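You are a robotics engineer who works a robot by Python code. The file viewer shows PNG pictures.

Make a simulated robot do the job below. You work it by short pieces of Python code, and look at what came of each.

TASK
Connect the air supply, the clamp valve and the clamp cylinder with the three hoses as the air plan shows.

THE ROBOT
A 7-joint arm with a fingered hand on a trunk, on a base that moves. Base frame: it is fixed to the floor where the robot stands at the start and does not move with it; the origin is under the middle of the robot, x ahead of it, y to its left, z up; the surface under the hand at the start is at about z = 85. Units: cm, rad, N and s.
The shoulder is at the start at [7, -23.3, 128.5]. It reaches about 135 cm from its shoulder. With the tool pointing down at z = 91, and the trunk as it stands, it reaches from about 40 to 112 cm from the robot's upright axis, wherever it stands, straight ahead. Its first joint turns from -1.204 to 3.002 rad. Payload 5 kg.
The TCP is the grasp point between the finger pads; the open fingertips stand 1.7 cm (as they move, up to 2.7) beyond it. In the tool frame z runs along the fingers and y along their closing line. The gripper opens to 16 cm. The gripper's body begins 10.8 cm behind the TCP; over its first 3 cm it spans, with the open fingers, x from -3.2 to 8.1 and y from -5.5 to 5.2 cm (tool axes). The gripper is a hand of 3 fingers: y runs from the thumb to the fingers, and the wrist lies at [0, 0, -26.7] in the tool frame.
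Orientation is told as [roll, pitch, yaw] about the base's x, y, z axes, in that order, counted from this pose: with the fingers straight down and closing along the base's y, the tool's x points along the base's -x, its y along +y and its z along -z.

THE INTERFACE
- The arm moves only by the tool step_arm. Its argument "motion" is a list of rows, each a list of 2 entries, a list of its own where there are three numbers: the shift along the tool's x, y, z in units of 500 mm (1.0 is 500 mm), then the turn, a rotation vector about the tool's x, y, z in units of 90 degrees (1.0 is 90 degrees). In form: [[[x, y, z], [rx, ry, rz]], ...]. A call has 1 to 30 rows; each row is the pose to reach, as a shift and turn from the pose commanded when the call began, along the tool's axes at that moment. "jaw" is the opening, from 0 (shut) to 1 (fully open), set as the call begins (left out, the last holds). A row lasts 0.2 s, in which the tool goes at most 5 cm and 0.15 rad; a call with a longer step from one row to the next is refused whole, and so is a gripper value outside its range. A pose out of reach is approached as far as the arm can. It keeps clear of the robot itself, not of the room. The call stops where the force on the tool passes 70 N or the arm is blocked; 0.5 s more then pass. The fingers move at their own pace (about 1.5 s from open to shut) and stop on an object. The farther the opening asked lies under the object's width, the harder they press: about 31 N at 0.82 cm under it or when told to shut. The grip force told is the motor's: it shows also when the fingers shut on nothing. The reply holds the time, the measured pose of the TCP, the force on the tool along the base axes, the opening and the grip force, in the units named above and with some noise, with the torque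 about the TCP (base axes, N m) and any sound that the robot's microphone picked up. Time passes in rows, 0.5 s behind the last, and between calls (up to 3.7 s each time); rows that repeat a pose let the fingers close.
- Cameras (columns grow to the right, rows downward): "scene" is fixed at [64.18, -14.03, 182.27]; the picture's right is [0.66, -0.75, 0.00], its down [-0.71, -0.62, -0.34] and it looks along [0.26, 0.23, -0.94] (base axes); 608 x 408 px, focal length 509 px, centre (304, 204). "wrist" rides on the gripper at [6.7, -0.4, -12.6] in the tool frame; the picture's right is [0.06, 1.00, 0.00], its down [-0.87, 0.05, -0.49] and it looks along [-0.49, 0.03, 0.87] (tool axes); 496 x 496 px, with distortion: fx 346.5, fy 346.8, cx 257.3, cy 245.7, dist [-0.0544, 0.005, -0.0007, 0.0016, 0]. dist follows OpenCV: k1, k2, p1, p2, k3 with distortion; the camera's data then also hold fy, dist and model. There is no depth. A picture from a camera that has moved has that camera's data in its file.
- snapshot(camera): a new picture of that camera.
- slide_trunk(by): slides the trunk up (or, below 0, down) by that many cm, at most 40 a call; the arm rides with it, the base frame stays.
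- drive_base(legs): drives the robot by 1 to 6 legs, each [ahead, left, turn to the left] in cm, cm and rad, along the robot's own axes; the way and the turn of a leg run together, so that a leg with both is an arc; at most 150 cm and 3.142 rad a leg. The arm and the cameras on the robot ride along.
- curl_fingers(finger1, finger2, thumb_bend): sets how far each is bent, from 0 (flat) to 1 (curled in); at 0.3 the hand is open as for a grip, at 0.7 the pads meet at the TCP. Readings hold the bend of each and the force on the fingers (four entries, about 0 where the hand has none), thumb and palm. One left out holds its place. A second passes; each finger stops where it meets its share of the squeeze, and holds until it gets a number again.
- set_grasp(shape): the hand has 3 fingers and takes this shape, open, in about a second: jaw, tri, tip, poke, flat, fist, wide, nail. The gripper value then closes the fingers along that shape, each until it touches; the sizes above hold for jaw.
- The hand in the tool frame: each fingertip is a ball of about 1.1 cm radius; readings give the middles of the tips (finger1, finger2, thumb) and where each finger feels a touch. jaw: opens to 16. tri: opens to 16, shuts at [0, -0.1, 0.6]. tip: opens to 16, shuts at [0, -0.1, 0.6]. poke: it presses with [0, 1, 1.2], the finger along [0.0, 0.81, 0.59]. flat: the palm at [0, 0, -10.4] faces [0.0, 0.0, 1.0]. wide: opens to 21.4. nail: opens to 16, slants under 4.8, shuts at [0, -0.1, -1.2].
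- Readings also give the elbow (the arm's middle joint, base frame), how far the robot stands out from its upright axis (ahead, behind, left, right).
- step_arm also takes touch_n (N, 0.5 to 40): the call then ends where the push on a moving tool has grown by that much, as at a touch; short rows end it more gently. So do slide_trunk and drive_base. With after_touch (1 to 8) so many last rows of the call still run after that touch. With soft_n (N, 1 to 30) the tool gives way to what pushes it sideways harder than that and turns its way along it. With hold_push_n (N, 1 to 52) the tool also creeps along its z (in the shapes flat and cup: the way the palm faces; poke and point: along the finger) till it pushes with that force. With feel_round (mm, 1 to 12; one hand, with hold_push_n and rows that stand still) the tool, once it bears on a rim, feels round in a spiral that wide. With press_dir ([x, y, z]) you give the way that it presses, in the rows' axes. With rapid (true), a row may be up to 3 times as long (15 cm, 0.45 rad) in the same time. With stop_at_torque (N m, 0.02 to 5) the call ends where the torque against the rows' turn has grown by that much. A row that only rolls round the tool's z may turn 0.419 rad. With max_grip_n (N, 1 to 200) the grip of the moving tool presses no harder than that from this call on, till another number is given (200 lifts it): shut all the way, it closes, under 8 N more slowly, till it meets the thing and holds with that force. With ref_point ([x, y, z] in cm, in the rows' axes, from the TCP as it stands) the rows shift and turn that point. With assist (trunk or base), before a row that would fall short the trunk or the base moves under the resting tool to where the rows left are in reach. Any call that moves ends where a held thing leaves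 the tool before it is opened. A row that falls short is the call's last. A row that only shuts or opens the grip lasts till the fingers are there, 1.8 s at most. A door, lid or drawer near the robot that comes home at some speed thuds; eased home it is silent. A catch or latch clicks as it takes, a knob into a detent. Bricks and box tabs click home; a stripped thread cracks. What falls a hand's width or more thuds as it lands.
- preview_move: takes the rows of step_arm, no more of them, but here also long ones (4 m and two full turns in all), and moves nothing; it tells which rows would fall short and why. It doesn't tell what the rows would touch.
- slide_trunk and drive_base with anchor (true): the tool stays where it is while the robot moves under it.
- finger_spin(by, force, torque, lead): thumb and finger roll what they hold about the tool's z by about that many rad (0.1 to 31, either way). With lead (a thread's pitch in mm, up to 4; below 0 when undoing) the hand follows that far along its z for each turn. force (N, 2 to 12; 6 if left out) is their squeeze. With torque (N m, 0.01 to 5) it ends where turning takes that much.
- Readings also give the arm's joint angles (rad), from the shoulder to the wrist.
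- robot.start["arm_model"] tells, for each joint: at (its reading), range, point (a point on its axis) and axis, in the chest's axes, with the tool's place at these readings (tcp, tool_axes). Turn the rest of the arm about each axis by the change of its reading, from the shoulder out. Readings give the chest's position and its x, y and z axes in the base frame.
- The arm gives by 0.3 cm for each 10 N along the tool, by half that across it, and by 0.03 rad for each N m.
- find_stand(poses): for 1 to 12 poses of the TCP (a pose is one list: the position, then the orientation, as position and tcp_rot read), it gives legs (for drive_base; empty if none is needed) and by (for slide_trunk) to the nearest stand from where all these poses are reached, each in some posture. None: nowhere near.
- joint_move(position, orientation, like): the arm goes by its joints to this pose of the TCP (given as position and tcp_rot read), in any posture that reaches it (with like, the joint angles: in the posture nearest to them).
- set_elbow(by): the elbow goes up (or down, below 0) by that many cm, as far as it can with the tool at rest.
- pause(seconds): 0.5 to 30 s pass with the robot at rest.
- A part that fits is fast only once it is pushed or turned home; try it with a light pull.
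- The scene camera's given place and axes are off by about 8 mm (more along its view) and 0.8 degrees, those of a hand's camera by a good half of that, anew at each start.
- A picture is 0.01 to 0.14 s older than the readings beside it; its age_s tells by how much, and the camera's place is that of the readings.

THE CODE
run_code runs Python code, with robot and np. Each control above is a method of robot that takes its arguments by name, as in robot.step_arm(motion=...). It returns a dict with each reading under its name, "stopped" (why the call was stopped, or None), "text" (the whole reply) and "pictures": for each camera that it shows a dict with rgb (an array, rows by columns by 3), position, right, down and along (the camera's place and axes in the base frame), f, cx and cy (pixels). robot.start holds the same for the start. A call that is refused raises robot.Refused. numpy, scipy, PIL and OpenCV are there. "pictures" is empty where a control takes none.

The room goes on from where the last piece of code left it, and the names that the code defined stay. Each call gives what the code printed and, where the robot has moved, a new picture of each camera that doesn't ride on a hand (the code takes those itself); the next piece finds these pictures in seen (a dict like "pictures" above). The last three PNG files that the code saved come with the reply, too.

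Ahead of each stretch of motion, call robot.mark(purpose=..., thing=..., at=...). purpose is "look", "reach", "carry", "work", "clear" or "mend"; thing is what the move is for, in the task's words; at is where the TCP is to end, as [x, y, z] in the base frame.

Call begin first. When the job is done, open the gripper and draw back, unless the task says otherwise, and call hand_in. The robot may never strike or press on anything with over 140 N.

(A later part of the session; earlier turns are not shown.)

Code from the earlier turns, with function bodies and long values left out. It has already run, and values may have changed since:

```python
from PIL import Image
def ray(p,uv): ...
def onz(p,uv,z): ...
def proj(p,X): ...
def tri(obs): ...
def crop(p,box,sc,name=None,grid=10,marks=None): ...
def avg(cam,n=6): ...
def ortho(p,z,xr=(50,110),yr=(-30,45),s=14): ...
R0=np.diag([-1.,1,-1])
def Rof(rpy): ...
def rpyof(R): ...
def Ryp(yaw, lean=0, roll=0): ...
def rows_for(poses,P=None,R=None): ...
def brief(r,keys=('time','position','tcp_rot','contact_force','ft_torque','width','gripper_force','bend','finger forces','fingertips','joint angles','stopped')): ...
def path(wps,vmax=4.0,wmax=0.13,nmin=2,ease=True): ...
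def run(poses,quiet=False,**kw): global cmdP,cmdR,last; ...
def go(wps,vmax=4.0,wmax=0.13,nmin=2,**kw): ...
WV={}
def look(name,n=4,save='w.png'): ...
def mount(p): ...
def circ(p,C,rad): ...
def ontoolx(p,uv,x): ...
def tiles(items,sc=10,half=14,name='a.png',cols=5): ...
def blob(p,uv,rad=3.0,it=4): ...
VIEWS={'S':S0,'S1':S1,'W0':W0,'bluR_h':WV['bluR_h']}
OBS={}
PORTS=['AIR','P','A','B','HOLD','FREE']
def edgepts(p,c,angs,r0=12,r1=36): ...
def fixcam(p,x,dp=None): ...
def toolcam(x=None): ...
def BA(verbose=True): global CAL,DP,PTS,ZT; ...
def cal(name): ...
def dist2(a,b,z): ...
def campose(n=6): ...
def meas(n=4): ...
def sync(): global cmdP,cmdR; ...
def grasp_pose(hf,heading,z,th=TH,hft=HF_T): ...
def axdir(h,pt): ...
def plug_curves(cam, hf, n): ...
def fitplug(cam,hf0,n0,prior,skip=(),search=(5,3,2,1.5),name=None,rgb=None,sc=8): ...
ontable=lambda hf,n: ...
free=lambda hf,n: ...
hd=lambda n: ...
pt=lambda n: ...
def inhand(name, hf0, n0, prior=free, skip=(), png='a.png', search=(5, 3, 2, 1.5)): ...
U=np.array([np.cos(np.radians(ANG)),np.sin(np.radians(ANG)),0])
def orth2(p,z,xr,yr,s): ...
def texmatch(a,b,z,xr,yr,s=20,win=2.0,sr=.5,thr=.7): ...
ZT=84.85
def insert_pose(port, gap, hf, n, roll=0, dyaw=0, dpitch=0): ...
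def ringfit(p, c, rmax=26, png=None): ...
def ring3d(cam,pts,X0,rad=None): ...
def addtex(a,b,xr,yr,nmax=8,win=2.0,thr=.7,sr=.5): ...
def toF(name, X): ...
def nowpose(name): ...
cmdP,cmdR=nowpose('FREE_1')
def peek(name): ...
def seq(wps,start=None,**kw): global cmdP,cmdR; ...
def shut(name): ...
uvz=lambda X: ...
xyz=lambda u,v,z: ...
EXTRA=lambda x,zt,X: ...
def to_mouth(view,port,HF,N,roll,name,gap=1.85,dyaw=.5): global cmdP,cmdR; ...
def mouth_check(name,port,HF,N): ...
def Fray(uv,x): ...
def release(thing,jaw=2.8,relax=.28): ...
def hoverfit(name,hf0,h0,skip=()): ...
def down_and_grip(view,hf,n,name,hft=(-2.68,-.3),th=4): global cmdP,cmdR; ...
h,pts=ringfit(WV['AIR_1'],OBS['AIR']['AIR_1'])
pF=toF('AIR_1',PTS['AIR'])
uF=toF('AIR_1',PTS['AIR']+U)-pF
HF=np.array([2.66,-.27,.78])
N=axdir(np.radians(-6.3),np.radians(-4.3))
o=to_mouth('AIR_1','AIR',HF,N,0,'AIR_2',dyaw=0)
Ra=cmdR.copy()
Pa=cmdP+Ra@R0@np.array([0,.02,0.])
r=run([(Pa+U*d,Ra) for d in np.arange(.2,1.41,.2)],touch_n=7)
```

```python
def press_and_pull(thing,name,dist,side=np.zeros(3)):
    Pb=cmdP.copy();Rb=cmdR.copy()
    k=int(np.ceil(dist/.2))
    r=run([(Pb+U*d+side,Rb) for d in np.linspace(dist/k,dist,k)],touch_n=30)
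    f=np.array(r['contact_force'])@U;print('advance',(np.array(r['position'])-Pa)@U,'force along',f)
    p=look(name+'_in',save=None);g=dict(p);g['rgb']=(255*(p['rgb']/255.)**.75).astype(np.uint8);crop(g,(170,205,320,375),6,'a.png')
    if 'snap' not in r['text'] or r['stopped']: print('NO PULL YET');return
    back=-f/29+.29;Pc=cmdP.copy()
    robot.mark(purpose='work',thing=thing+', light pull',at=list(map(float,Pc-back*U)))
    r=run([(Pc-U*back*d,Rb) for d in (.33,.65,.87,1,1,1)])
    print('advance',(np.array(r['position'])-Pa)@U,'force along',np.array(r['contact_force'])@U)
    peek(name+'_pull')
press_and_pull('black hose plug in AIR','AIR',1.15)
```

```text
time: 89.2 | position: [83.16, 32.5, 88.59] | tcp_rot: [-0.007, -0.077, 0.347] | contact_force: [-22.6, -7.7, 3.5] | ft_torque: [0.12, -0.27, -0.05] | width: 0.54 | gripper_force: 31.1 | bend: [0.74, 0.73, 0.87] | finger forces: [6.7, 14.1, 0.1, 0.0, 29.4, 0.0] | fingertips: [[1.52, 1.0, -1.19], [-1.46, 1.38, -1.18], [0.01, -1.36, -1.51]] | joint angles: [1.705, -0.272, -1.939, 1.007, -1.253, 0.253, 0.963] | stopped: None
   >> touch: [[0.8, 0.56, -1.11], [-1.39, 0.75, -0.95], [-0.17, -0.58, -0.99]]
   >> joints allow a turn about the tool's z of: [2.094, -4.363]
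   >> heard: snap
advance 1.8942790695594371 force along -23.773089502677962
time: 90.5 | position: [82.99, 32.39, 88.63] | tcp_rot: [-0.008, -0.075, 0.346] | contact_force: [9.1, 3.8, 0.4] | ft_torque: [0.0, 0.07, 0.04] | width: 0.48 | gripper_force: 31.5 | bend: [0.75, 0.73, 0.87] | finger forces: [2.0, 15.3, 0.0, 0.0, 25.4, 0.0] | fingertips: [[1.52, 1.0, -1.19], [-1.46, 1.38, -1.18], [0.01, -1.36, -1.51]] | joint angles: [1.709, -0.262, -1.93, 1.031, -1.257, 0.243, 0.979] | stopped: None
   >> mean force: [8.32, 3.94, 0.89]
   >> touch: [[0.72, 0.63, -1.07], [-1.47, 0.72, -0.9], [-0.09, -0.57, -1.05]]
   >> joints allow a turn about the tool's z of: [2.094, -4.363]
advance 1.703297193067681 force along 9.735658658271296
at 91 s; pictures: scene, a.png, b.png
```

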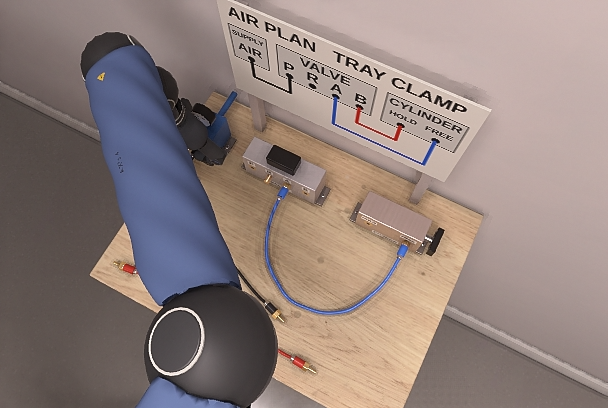

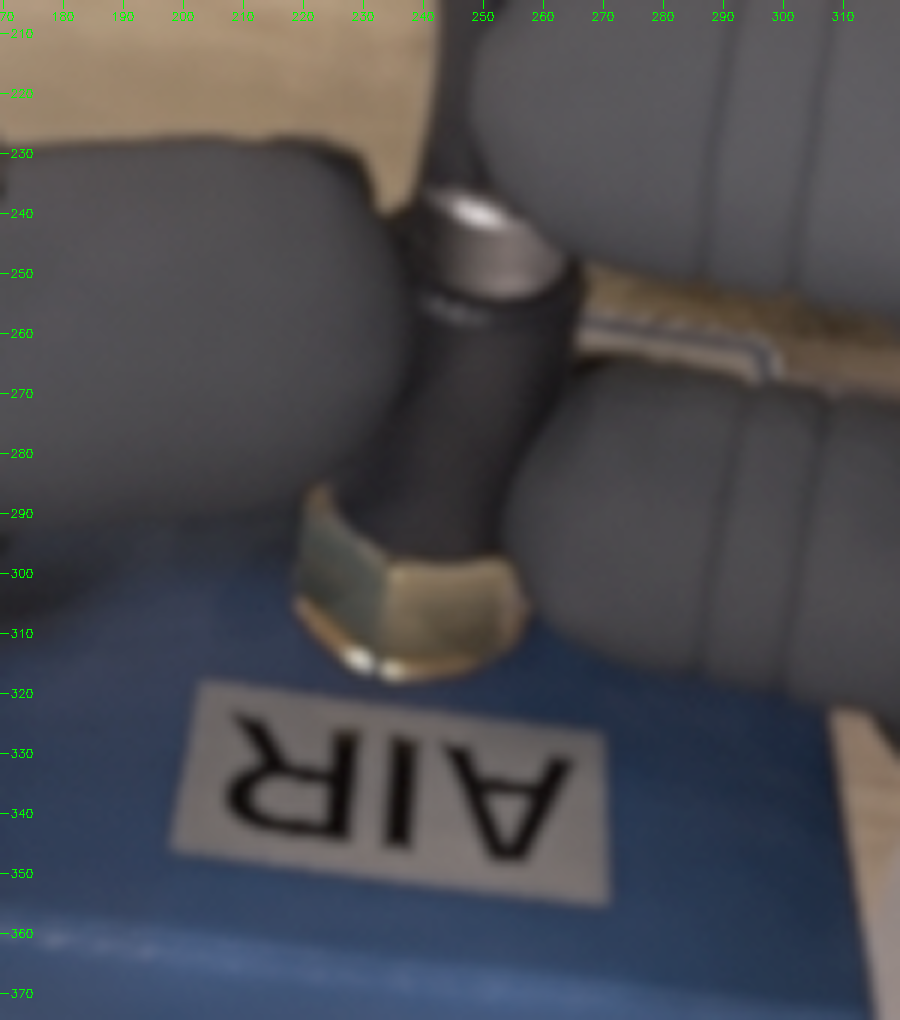

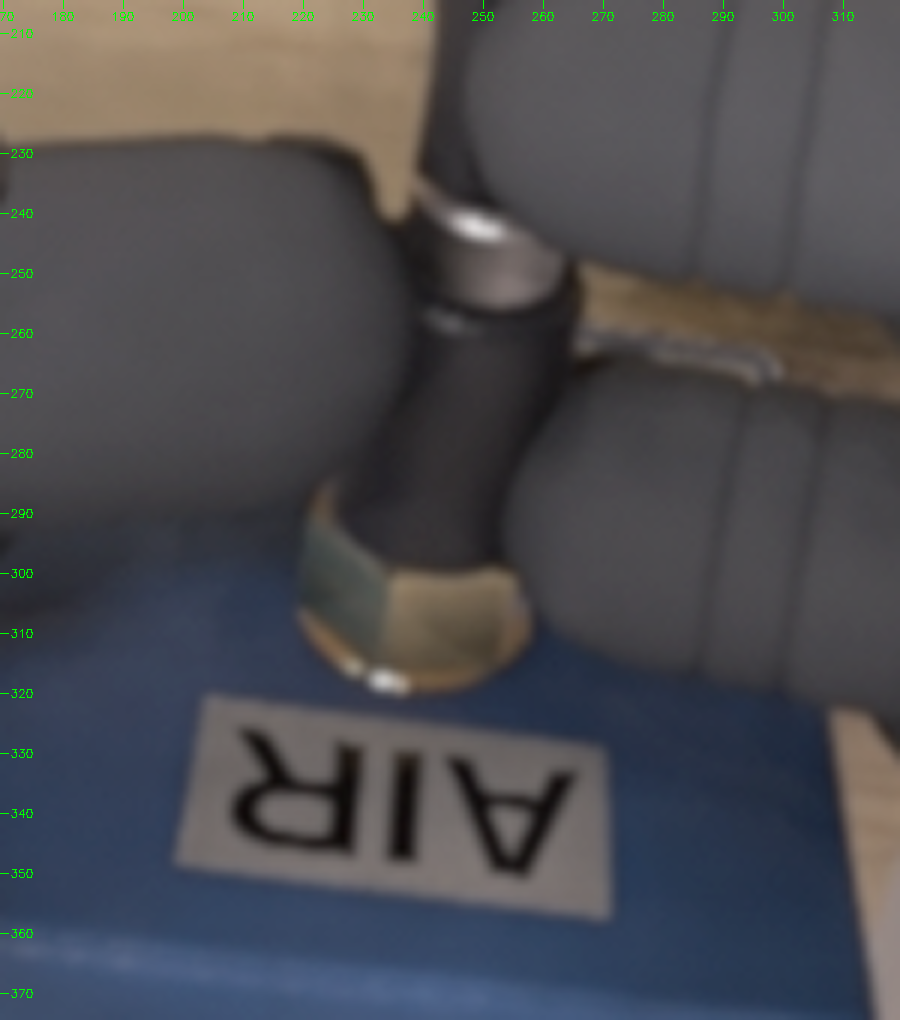

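```python
S4=avg('scene');q=fixcam(S4,CAL)
Image.fromarray(ortho(q,85.72,(60,84),(-14,14),40)).save('a.png')
```

```text
at 91 s; pictures: a.png
```

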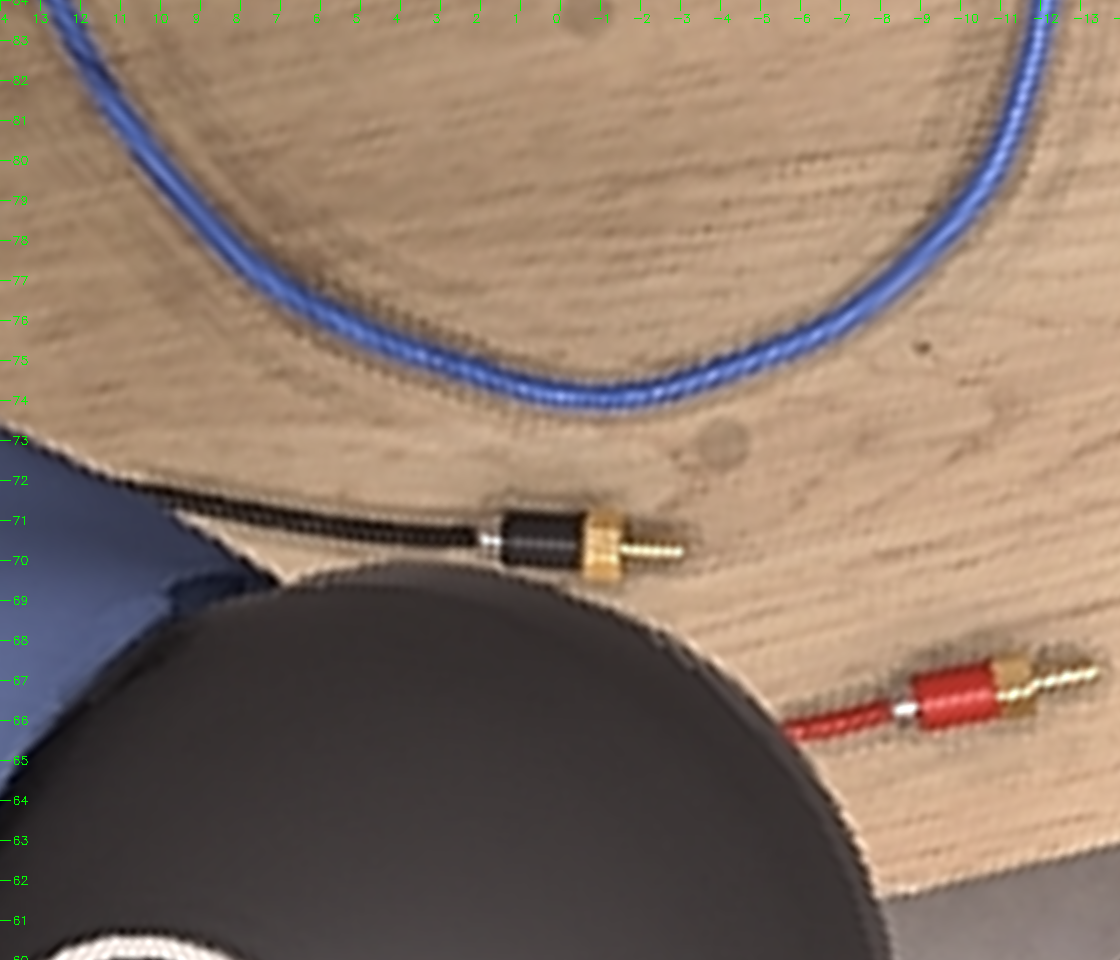

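```python
hf0=np.array([70.35,-1.5,85.72]);h0=-92
Pg,Rg=grasp_pose(hf0,h0,88.0,th=3,hft=(-2.68,-.1));print(Pg)
release('black hose plug in AIR',jaw=2.9)
robot.mark(purpose='reach',thing='black hose, right plug',at=list(map(float,Pg)))
pp=path([(np.array([77.,23,94.5]),Ryp(-5)),(Pg+[.5,3,4],Ryp(-80)),(Pg,Rg)]);pv=robot.preview_move(motion=rows_for(pp))['text'];print(len(pp),pv)
if pv.startswith('every'):
    r=run(pp,jaw=2.3/16)
    hf,n=hoverfit('blkR_h',hf0,h0)
```

```text
[70.4   1.18 88.  ]
[81.51, 32.02, 92.57] 2.86 [0.1, -0.5, -0.5] None
15 every row is in reach
fingertips at the last pose, as now bent (base frame): [[72.9, 2.7, 89.2], [72.9, -0.3, 89.3], [67.6, 1.2, 89.4]]
time: 95.5 | position: [70.06, 1.26, 88.21] | tcp_rot: [0.0, -0.001, -1.557] | contact_force: [-0.5, -0.1, -0.2] | ft_torque: [0.01, -0.04, 0.02] | width: 2.24 | gripper_force: 0.1 | bend: [0.7, 0.7, 0.55] | finger forces: [0.1, 0.0, 0.0, 0.0, 0.0, 0.0] | fingertips: [[1.52, 2.15, -1.09], [-1.55, 2.15, -1.09], [0.06, -2.34, -1.28]] | joint angles: [1.674, 0.354, -1.791, 1.829, -1.372, 0.04, 3.025] | stopped: None
   >> joints allow a turn about the tool's z of: [0.0, -6.283]
[70.43 -1.14 85.73] -92.7 0.2 0.39 32 F [ 2.29  0.2  -2.48]
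at 96 s; pictures: scene, w.png, a.png
```

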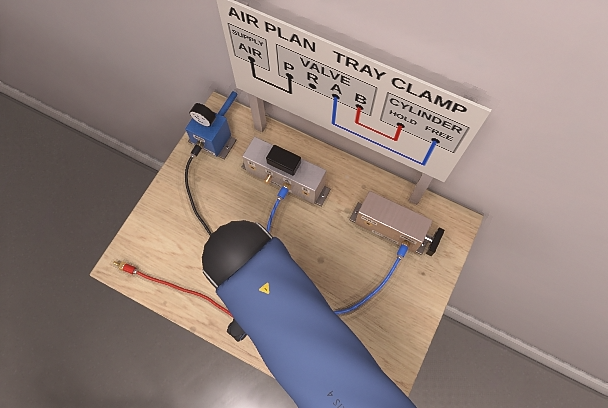

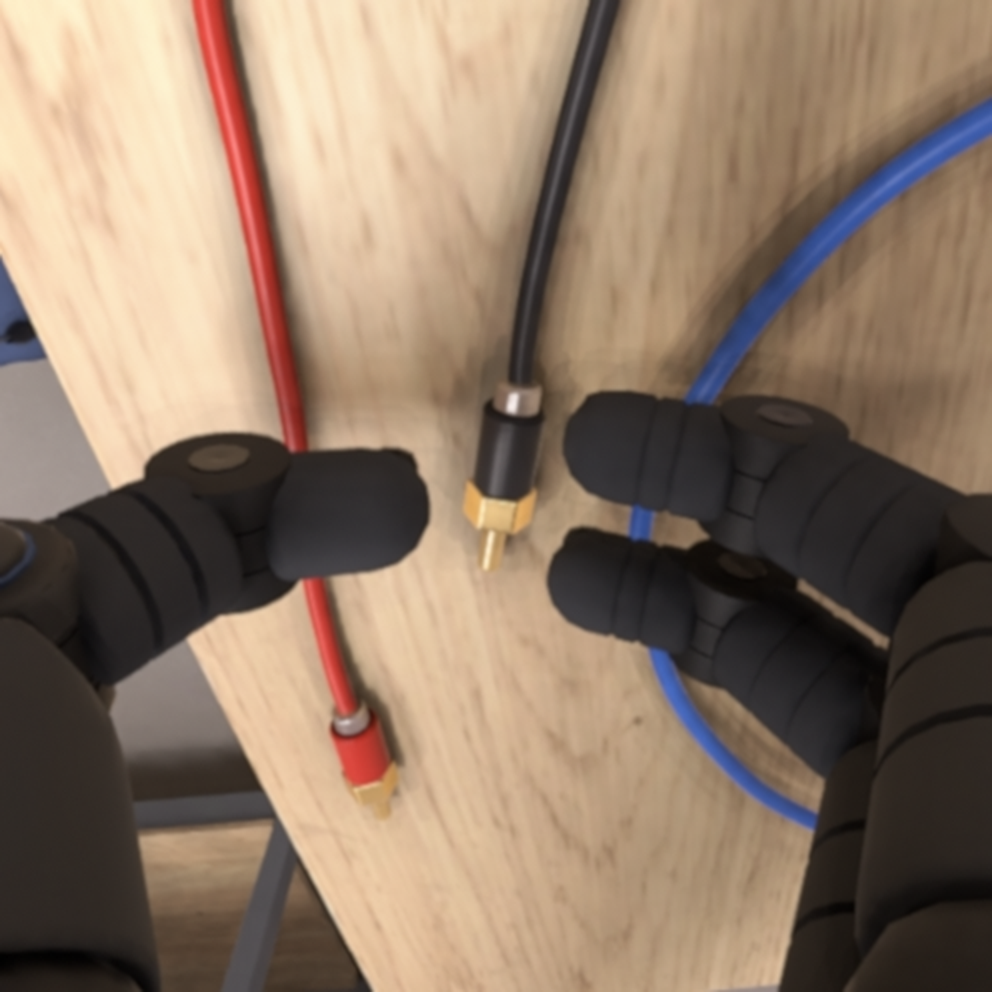

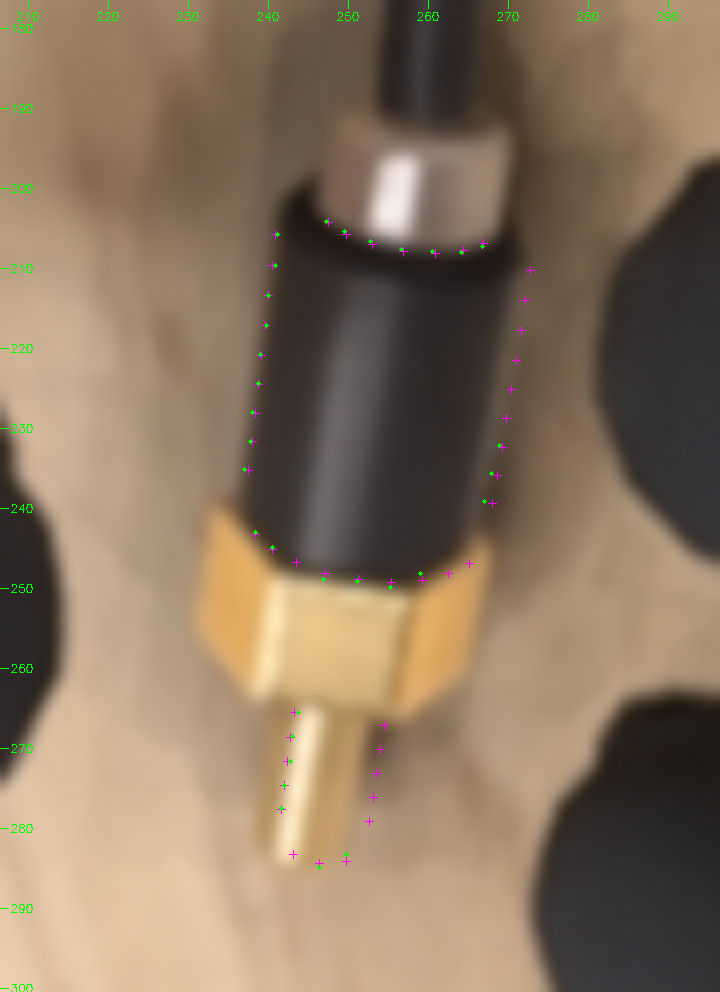

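```python
q=cal('blkR_h');za=ZT+.76
a=onz(q,(258.6,200),za);b=onz(q,(244.6,281),za);c=onz(q,(249.3,250),za);d=b-a;print('heading',hd(d),'axis pts',a,b,c)
n=d/np.linalg.norm(d);hf=c+n*((hf-c)@n);print(hf,toF('blkR_h',hf))
yaw=np.degrees(rpyof(nowpose('blkR_h')[1])[2]);print(yaw)
robot.mark(purpose='reach',thing='black hose, right plug',at=[70.4,1.5,84.9])
o=down_and_grip('blkR_h',hf,n,'blkR_g',hft=(-2.68,-.22),th=yaw+.7-hd(n))
```

```text
heading -94.5 axis pts [70.6   1.95 85.73] [70.24 -2.62 85.73] [70.35 -0.73 85.73]
[70.32 -1.14 85.73] [ 2.28  0.1  -2.48]
-89.18602551592873
[70.6, 1.48, 84.89] [1.4, -1.4, 4.5] [0.1, 0.0, 0.1, 0.1, 0.0, 0.1] None
[70.54, 1.57, 84.93] [0.7, 0.7, 3.1] [0.0, 0.1, 0.1, 0.0, 0.0, 0.0] []
before [ 2.79 -0.26  0.63] -3.7 1.6 (0.56, 37)
not closing
at 98 s; pictures: scene, w.png, a.png
```

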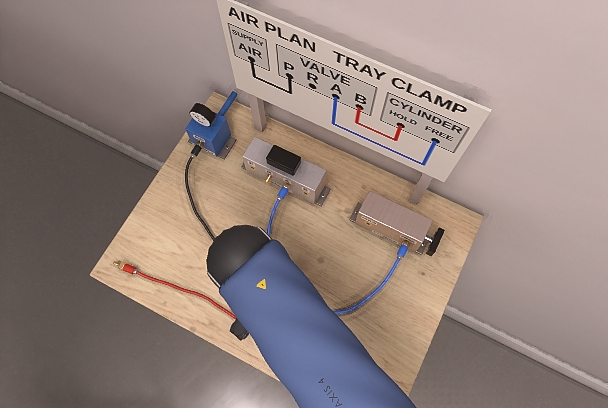

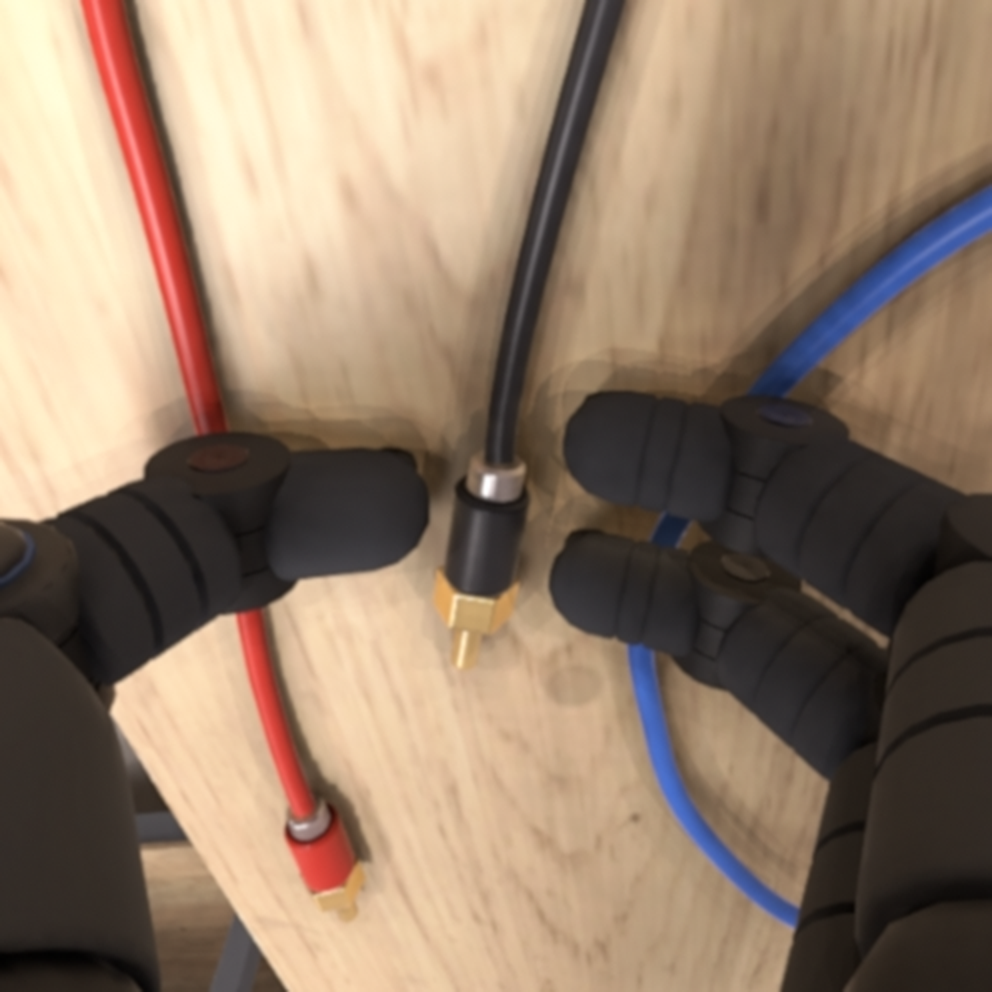

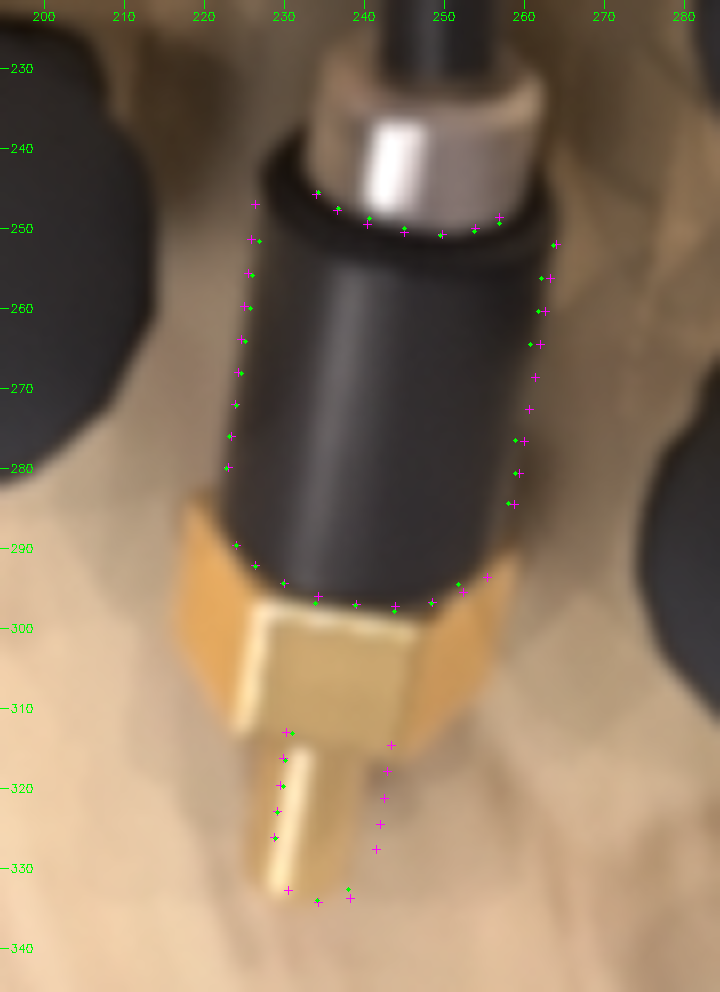

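```python
r=run([(cmdP,cmdR)]*4,jaw=1.7/16,hold_push_n=4,quiet=True);print(r['position'],r['width'],r['contact_force'],r['finger forces'],[l for l in r['text'].split('\n') if l.startswith('touch')])
o=shut('blkR_g')
```

```text
[70.57, 1.57, 84.95] 1.72 [1.1, -1.7, 4.1] [0.0, 0.0, 0.0, 0.0, 0.0, 0.1] []
time: 102.0 | position: [70.57, 1.61, 84.97] | tcp_rot: [0.002, -0.002, -1.547] | contact_force: [1.7, 0.3, 3.9] | ft_torque: [-0.05, -0.06, 0.03] | width: 0.6 | gripper_force: 30.8 | bend: [0.74, 0.72, 0.86] | finger forces: [6.3, 11.2, 0.0, 0.0, 24.2, 0.1] | fingertips: [[1.54, 1.07, -1.14], [-1.46, 1.65, -1.18], [0.0, -1.24, -1.4]] | joint angles: [1.693, 0.326, -1.894, 1.806, -1.272, 0.038, 3.016] | stopped: None
   >> mean force: [1.72, -0.04, 3.31]
   >> touch: [[0.85, 0.73, -1.04], [-1.5, 0.91, -0.96], [-0.06, -0.34, -1.0]]
   >> joints allow a turn about the tool's z of: [0.0, -6.283]
[ 3.21 -0.11  0.41] -7.8 10.4 (0.52, 27)
at 102 s; pictures: scene, w.png, a.png
```

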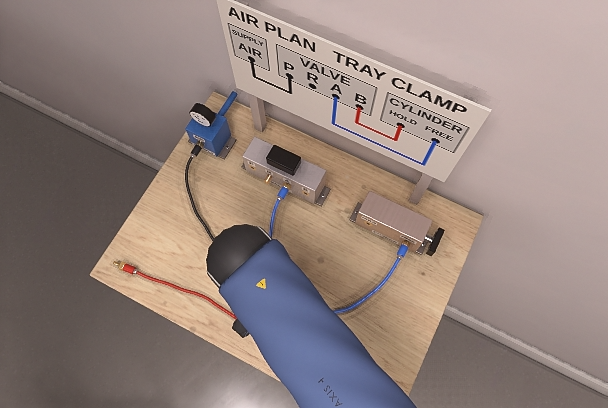

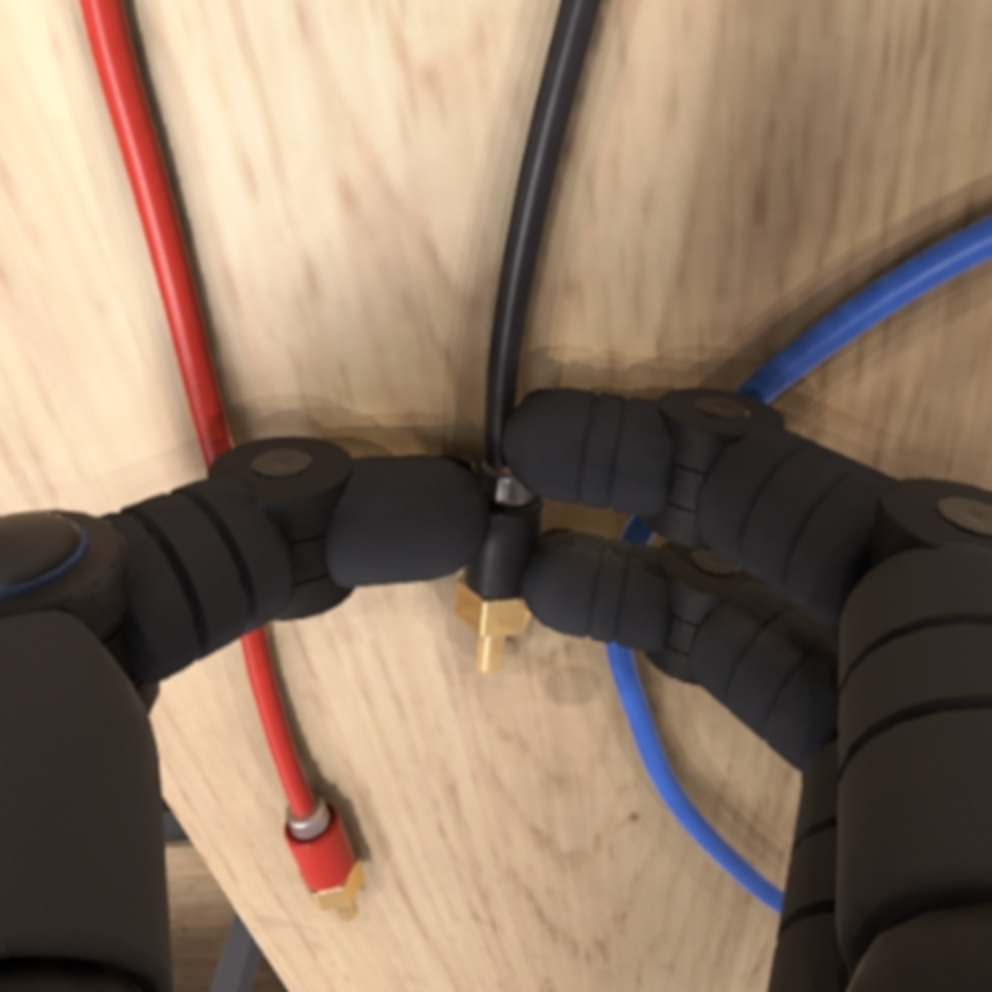

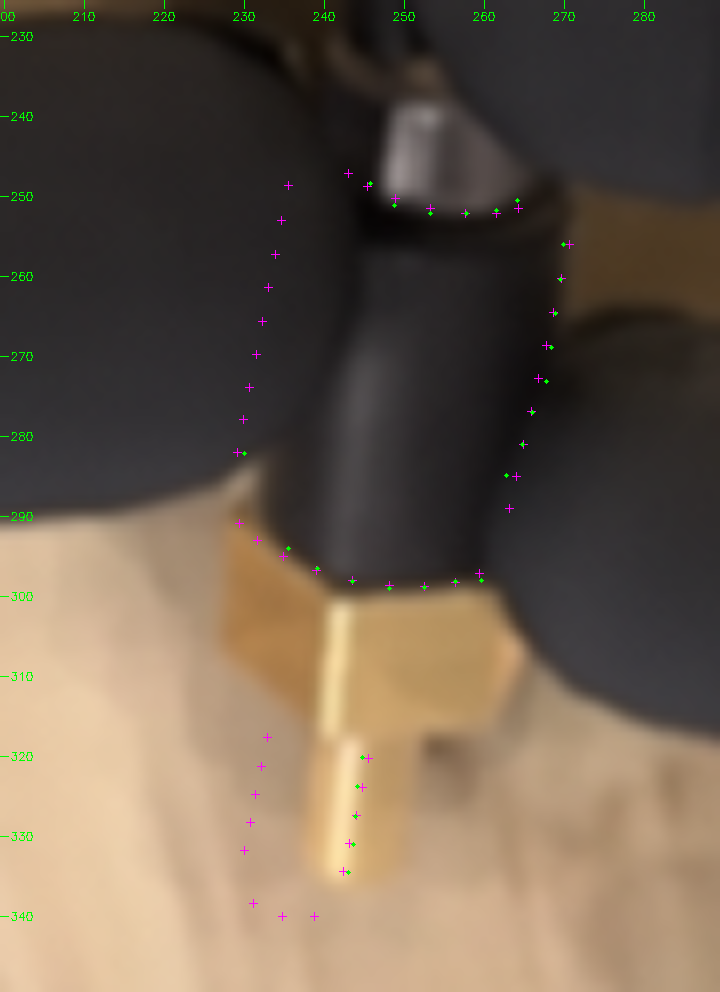

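```python
o=inhand('blkR_g',[2.72,.08,.82],axdir(-.03,0),lambda hf,n:[(hf[2]-.82)/.01],skip=('stL','stR','slL'),search=(2.5,2,1.5));print(o[0],hd(o[1]),pt(o[1]),o[2:])
print('tip by ray',Fray((244.2,331),4.1),'hex',Fray((246,305),2.3))
HF=np.array([2.72,.05,.8]);N=axdir(np.radians(-2),0)
P,R=insert_pose(PTS['P'],3.4,HF,N,roll=-15);pu=uvz(P);print(pu,uvz(cmdP))
wps=[(cmdP+[-.2,.3,2.6],Ryp(-86)),(xyz(71.5,-6.5,89.7),Ryp(-45,0,-5)),(xyz(79.5,-.6,89.2),Ryp(5,0,-12)),(P,R)]
pp=path(wps,2.6,.12);pv=robot.preview_move(motion=rows_for(pp))['text'];print(len(pp),pv)
if pv.startswith('every'):
    robot.mark(purpose='carry',thing='black hose plug to valve port P',at=list(map(float,P)))
    r=run(pp)
    p=look('P_1')
    o=inhand('P_1',HF,N,lambda hf,n:[(hf[2]-.8)/.02],search=(3,2,1.5));print(o[0],hd(o[1]),pt(o[1]),o[2:])
    print(proj(cal(p),PTS['P']))
```

```text
[2.71 0.04 0.82] -2.8 1.1 (0.44, 22)
tip by ray [4.1  0.07 0.89] hex [2.3  0.07 1.29]
[84.89 -0.21 88.73] [ 69.   -14.91  84.97]
17 every row is in reach
fingertips at the last pose, as now bent (base frame): [[80.7, 20.5, 89.5], [83.4, 21.9, 89.4], [82.7, 18.9, 90.4]]
time: 105.9 | position: [82.35, 19.8, 88.76] | tcp_rot: [-0.263, 0.005, 0.268] | contact_force: [-0.5, 0.5, -0.9] | ft_torque: [0.01, 0.01, -0.01] | width: 0.57 | gripper_force: 30.9 | bend: [0.74, 0.72, 0.86] | finger forces: [5.9, 12.4, 0.1, 0.0, 26.2, 0.1] | fingertips: [[1.54, 1.07, -1.14], [-1.51, 1.61, -1.23], [0.0, -1.24, -1.4]] | joint angles: [1.878, -0.286, -2.241, 1.176, -1.23, 0.452, 1.133] | stopped: None
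   >> touch: [[0.85, 0.7, -1.0], [-1.51, 0.85, -0.92], [-0.08, -0.33, -1.01]]
   >> joints allow a turn about the tool's z of: [1.92, -1.571]
[2.69 0.06 0.79] -2.1 0.4 (0.51, 32)
[235.57 361.81]
at 106 s; pictures: scene, w.png, a.png
```

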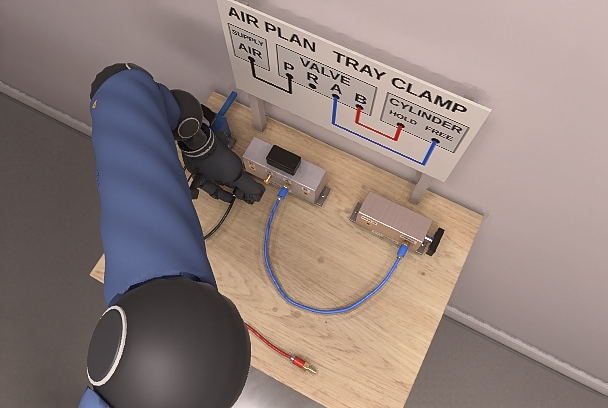

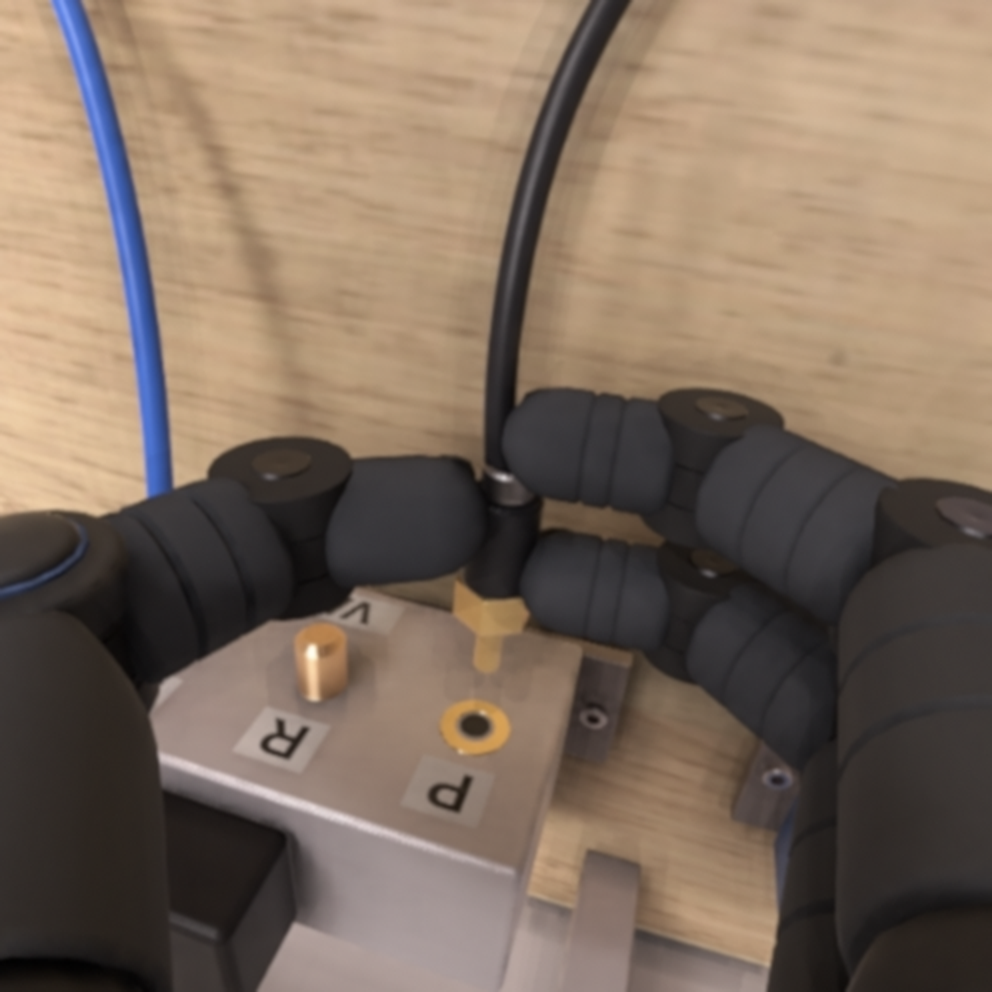

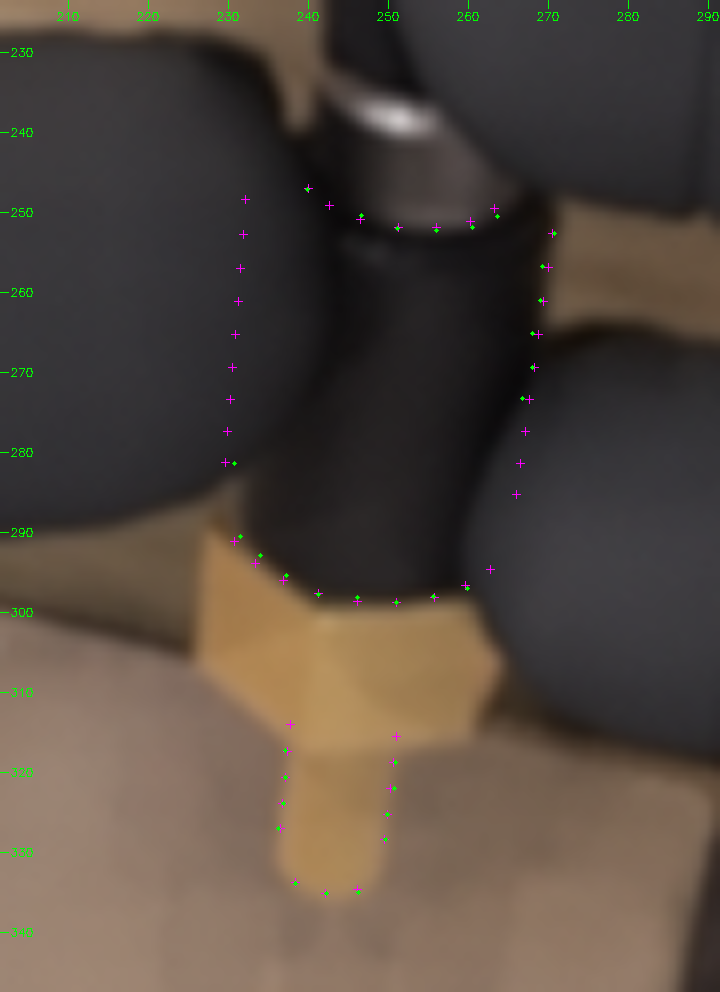

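```python
VIEWS['P_1']=WV['P_1'];OBS['P']['P_1']=blob(WV['P_1'],(237,362),7);print(OBS['P'])
BA(False);print(DP['P_1'])
h,pts=ringfit(WV['P_1'],OBS['P']['P_1']);print(ring3d(cal('P_1'),pts,PTS['P']))
pF=toF('P_1',PTS['P']);uF=toF('P_1',PTS['P']+U)-pF;print('port in F',pF,hd(uF),pt(uF))
HF=np.array([2.69,.06,.79]);N=axdir(np.radians(-2.1),np.radians(0))
robot.mark(purpose='work',thing='black hose plug into valve port P',at=list(map(float,insert_pose(PTS['P'],0,HF,N,-15)[0])))
o=to_mouth('P_1','P',HF,N,-15,'P_2',dyaw=.5)
```

```text
{'S': (251.99, 167.32), 'W0': (284.93, 290.36), 'P_1': (236.91, 362.33)}
wrist [ 0.27 -0.05  0.17] [ 0.25  0.49 -0.01] scene [-0.16  0.05 -0.24] [ 0.   -0.08  0.41] table 84.96 +- 0.05 rad 1.063 cost 29.4
AIR [85.68 33.06 89.46] [0.1  0.06 0.08]
P [88.48 21.42 89.44] [0.09 0.05 0.08]
A [90.32 13.63 89.46] [0.08 0.06 0.08]
B [91.24  9.76 89.46] [0.09 0.05 0.08]
HOLD [94.37 -3.41 89.44] [0.1  0.07 0.08]
FREE [ 96.23 -11.17  89.43] [0.07 0.04 0.07]
[ 0.   -0.01 -0.   -0.   -0.   -0.  ]
(array([88.47, 21.45, 89.48]), np.float64(0.8294326495640126), np.float64(0.008951156981192698))
port in F [ 6.11 -0.19  0.89] -1.8 -0.2
time: 107.2 | position: [83.97, 19.87, 88.82] | tcp_rot: [-0.263, 0.012, 0.286] | contact_force: [0.2, 0.2, -0.2] | ft_torque: [0.0, 0.01, 0.0] | width: 0.57 | gripper_force: 30.7 | bend: [0.74, 0.72, 0.86] | finger forces: [5.9, 12.6, 0.0, 0.0, 26.2, 0.0] | fingertips: [[1.54, 1.07, -1.14], [-1.51, 1.61, -1.23], [0.0, -1.24, -1.4]] | joint angles: [1.868, -0.304, -2.262, 1.117, -1.232, 0.476, 1.077] | stopped: None
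   >> touch: [[0.85, 0.69, -1.01], [-1.48, 0.9, -0.91], [-0.09, -0.45, -0.98]]
   >> joints allow a turn about the tool's z of: [1.92, -1.396]
plug [3.08 0.08 0.38] -2.5 4.2 (0.43, 32) tip [4.58 0.02 0.49]
port by pose [4.51 0.01 0.79]
at 107 s; pictures: scene, a.png, b.png
```

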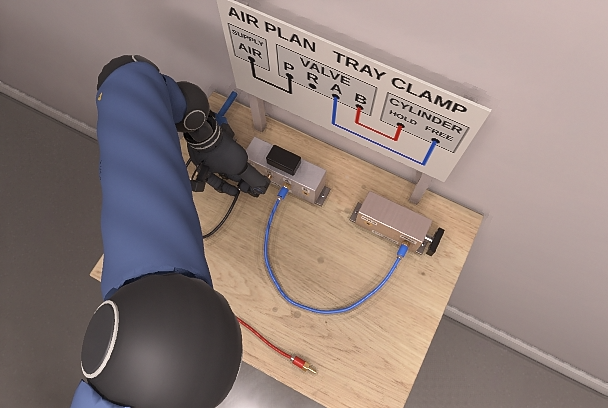

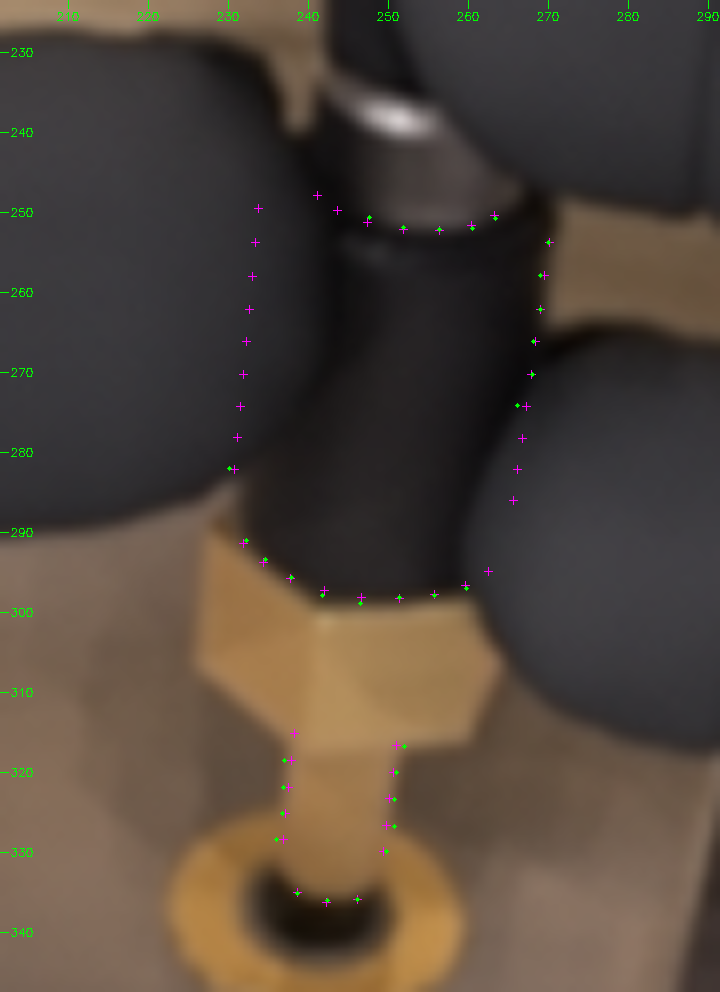

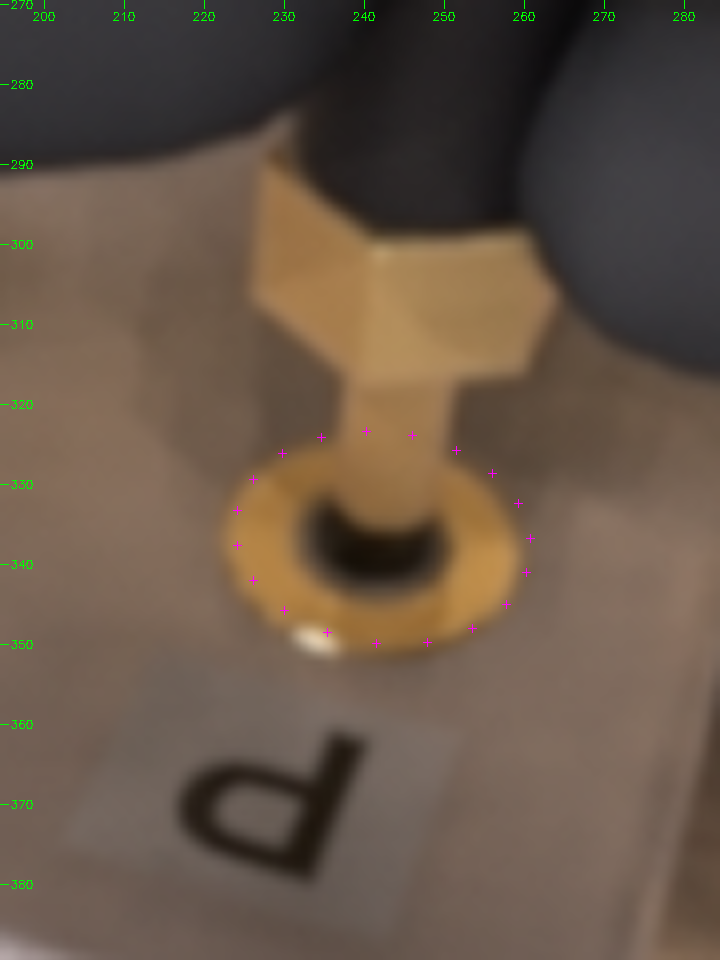

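```python
def slide_in(dF):
    global Ra,Pa
    Ra=cmdR.copy();Pa=cmdP+Ra@R0@np.array(dF)
    r=run([(Pa+U*d,Ra) for d in np.arange(.2,1.21,.2)],touch_n=7)
    adv=(np.array(r['position'])-Pa)@U;f=np.array(r['contact_force']);print('advance',adv,'force uvz',uvz(f))
    return (not r['stopped']) and adv>.8 and np.hypot(*uvz(f)[1:])<4.5
if slide_in([0,-.04,0.]): press_and_pull('black hose plug in P','P',1.35)
else: peek('P_3')
```

```text
time: 108.7 | position: [85.31, 20.13, 88.85] | tcp_rot: [-0.262, 0.01, 0.288] | contact_force: [-3.5, -0.3, -0.1] | ft_torque: [0.0, -0.02, 0.02] | width: 0.56 | gripper_force: 31.0 | bend: [0.74, 0.72, 0.86] | finger forces: [6.7, 13.2, 0.0, 0.0, 26.2, 0.1] | fingertips: [[1.54, 1.07, -1.14], [-1.51, 1.61, -1.23], [0.0, -1.24, -1.4]] | joint angles: [1.859, -0.318, -2.278, 1.07, -1.236, 0.494, 1.047] | stopped: None
   >> touch: [[0.93, 0.75, -0.92], [-1.59, 0.9, -0.9], [-0.19, -0.4, -1.04]]
   >> joints allow a turn about the tool's z of: [2.094, -1.222]
advance 1.14878707261985 force uvz [-3.47  0.53 -0.1 ]
time: 110.3 | position: [85.96, 20.38, 88.71] | tcp_rot: [-0.261, 0.01, 0.288] | contact_force: [-21.0, -5.7, 2.7] | ft_torque: [0.04, -0.19, 0.07] | width: 0.55 | gripper_force: 31.5 | bend: [0.74, 0.72, 0.86] | finger forces: [10.5, 12.3, 0.0, 0.0, 29.0, 0.0] | fingertips: [[1.53, 1.2, -1.16], [-1.51, 1.61, -1.23], [-0.01, -1.38, -1.49]] | joint angles: [1.847, -0.333, -2.293, 1.025, -1.239, 0.511, 1.019] | stopped: None
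   >> touch: [[0.96, 0.74, -1.06], [-1.54, 0.97, -1.04], [-0.24, -0.46, -0.92]]
   >> joints allow a turn about the tool's z of: [2.094, -4.189]
   >> heard: snap
advance 1.8391888618423078 force along -21.750406902329868
time: 111.6 | position: [85.91, 20.28, 88.73] | tcp_rot: [-0.262, 0.01, 0.288] | contact_force: [8.1, 5.6, 0.1] | ft_torque: [-0.02, 0.06, 0.04] | width: 0.51 | gripper_force: 30.6 | bend: [0.74, 0.72, 0.86] | finger forces: [5.1, 14.9, 0.0, 0.0, 25.5, 0.1] | fingertips: [[1.42, 1.04, -1.22], [-1.51, 1.61, -1.23], [-0.02, -1.26, -1.49]] | joint angles: [1.857, -0.328, -2.295, 1.051, -1.227, 0.508, 1.04] | stopped: None
   >> mean force: [7.55, 4.69, -0.93]
   >> touch: [[0.79, 0.75, -1.02], [-1.47, 0.87, -0.85], [-0.23, -0.41, -0.84]]
   >> joints allow a turn about the tool's z of: [2.094, -1.222]
advance 1.7672258294368368 force along 9.18349039281425
at 112 s; pictures: scene, a.png, b.png
```

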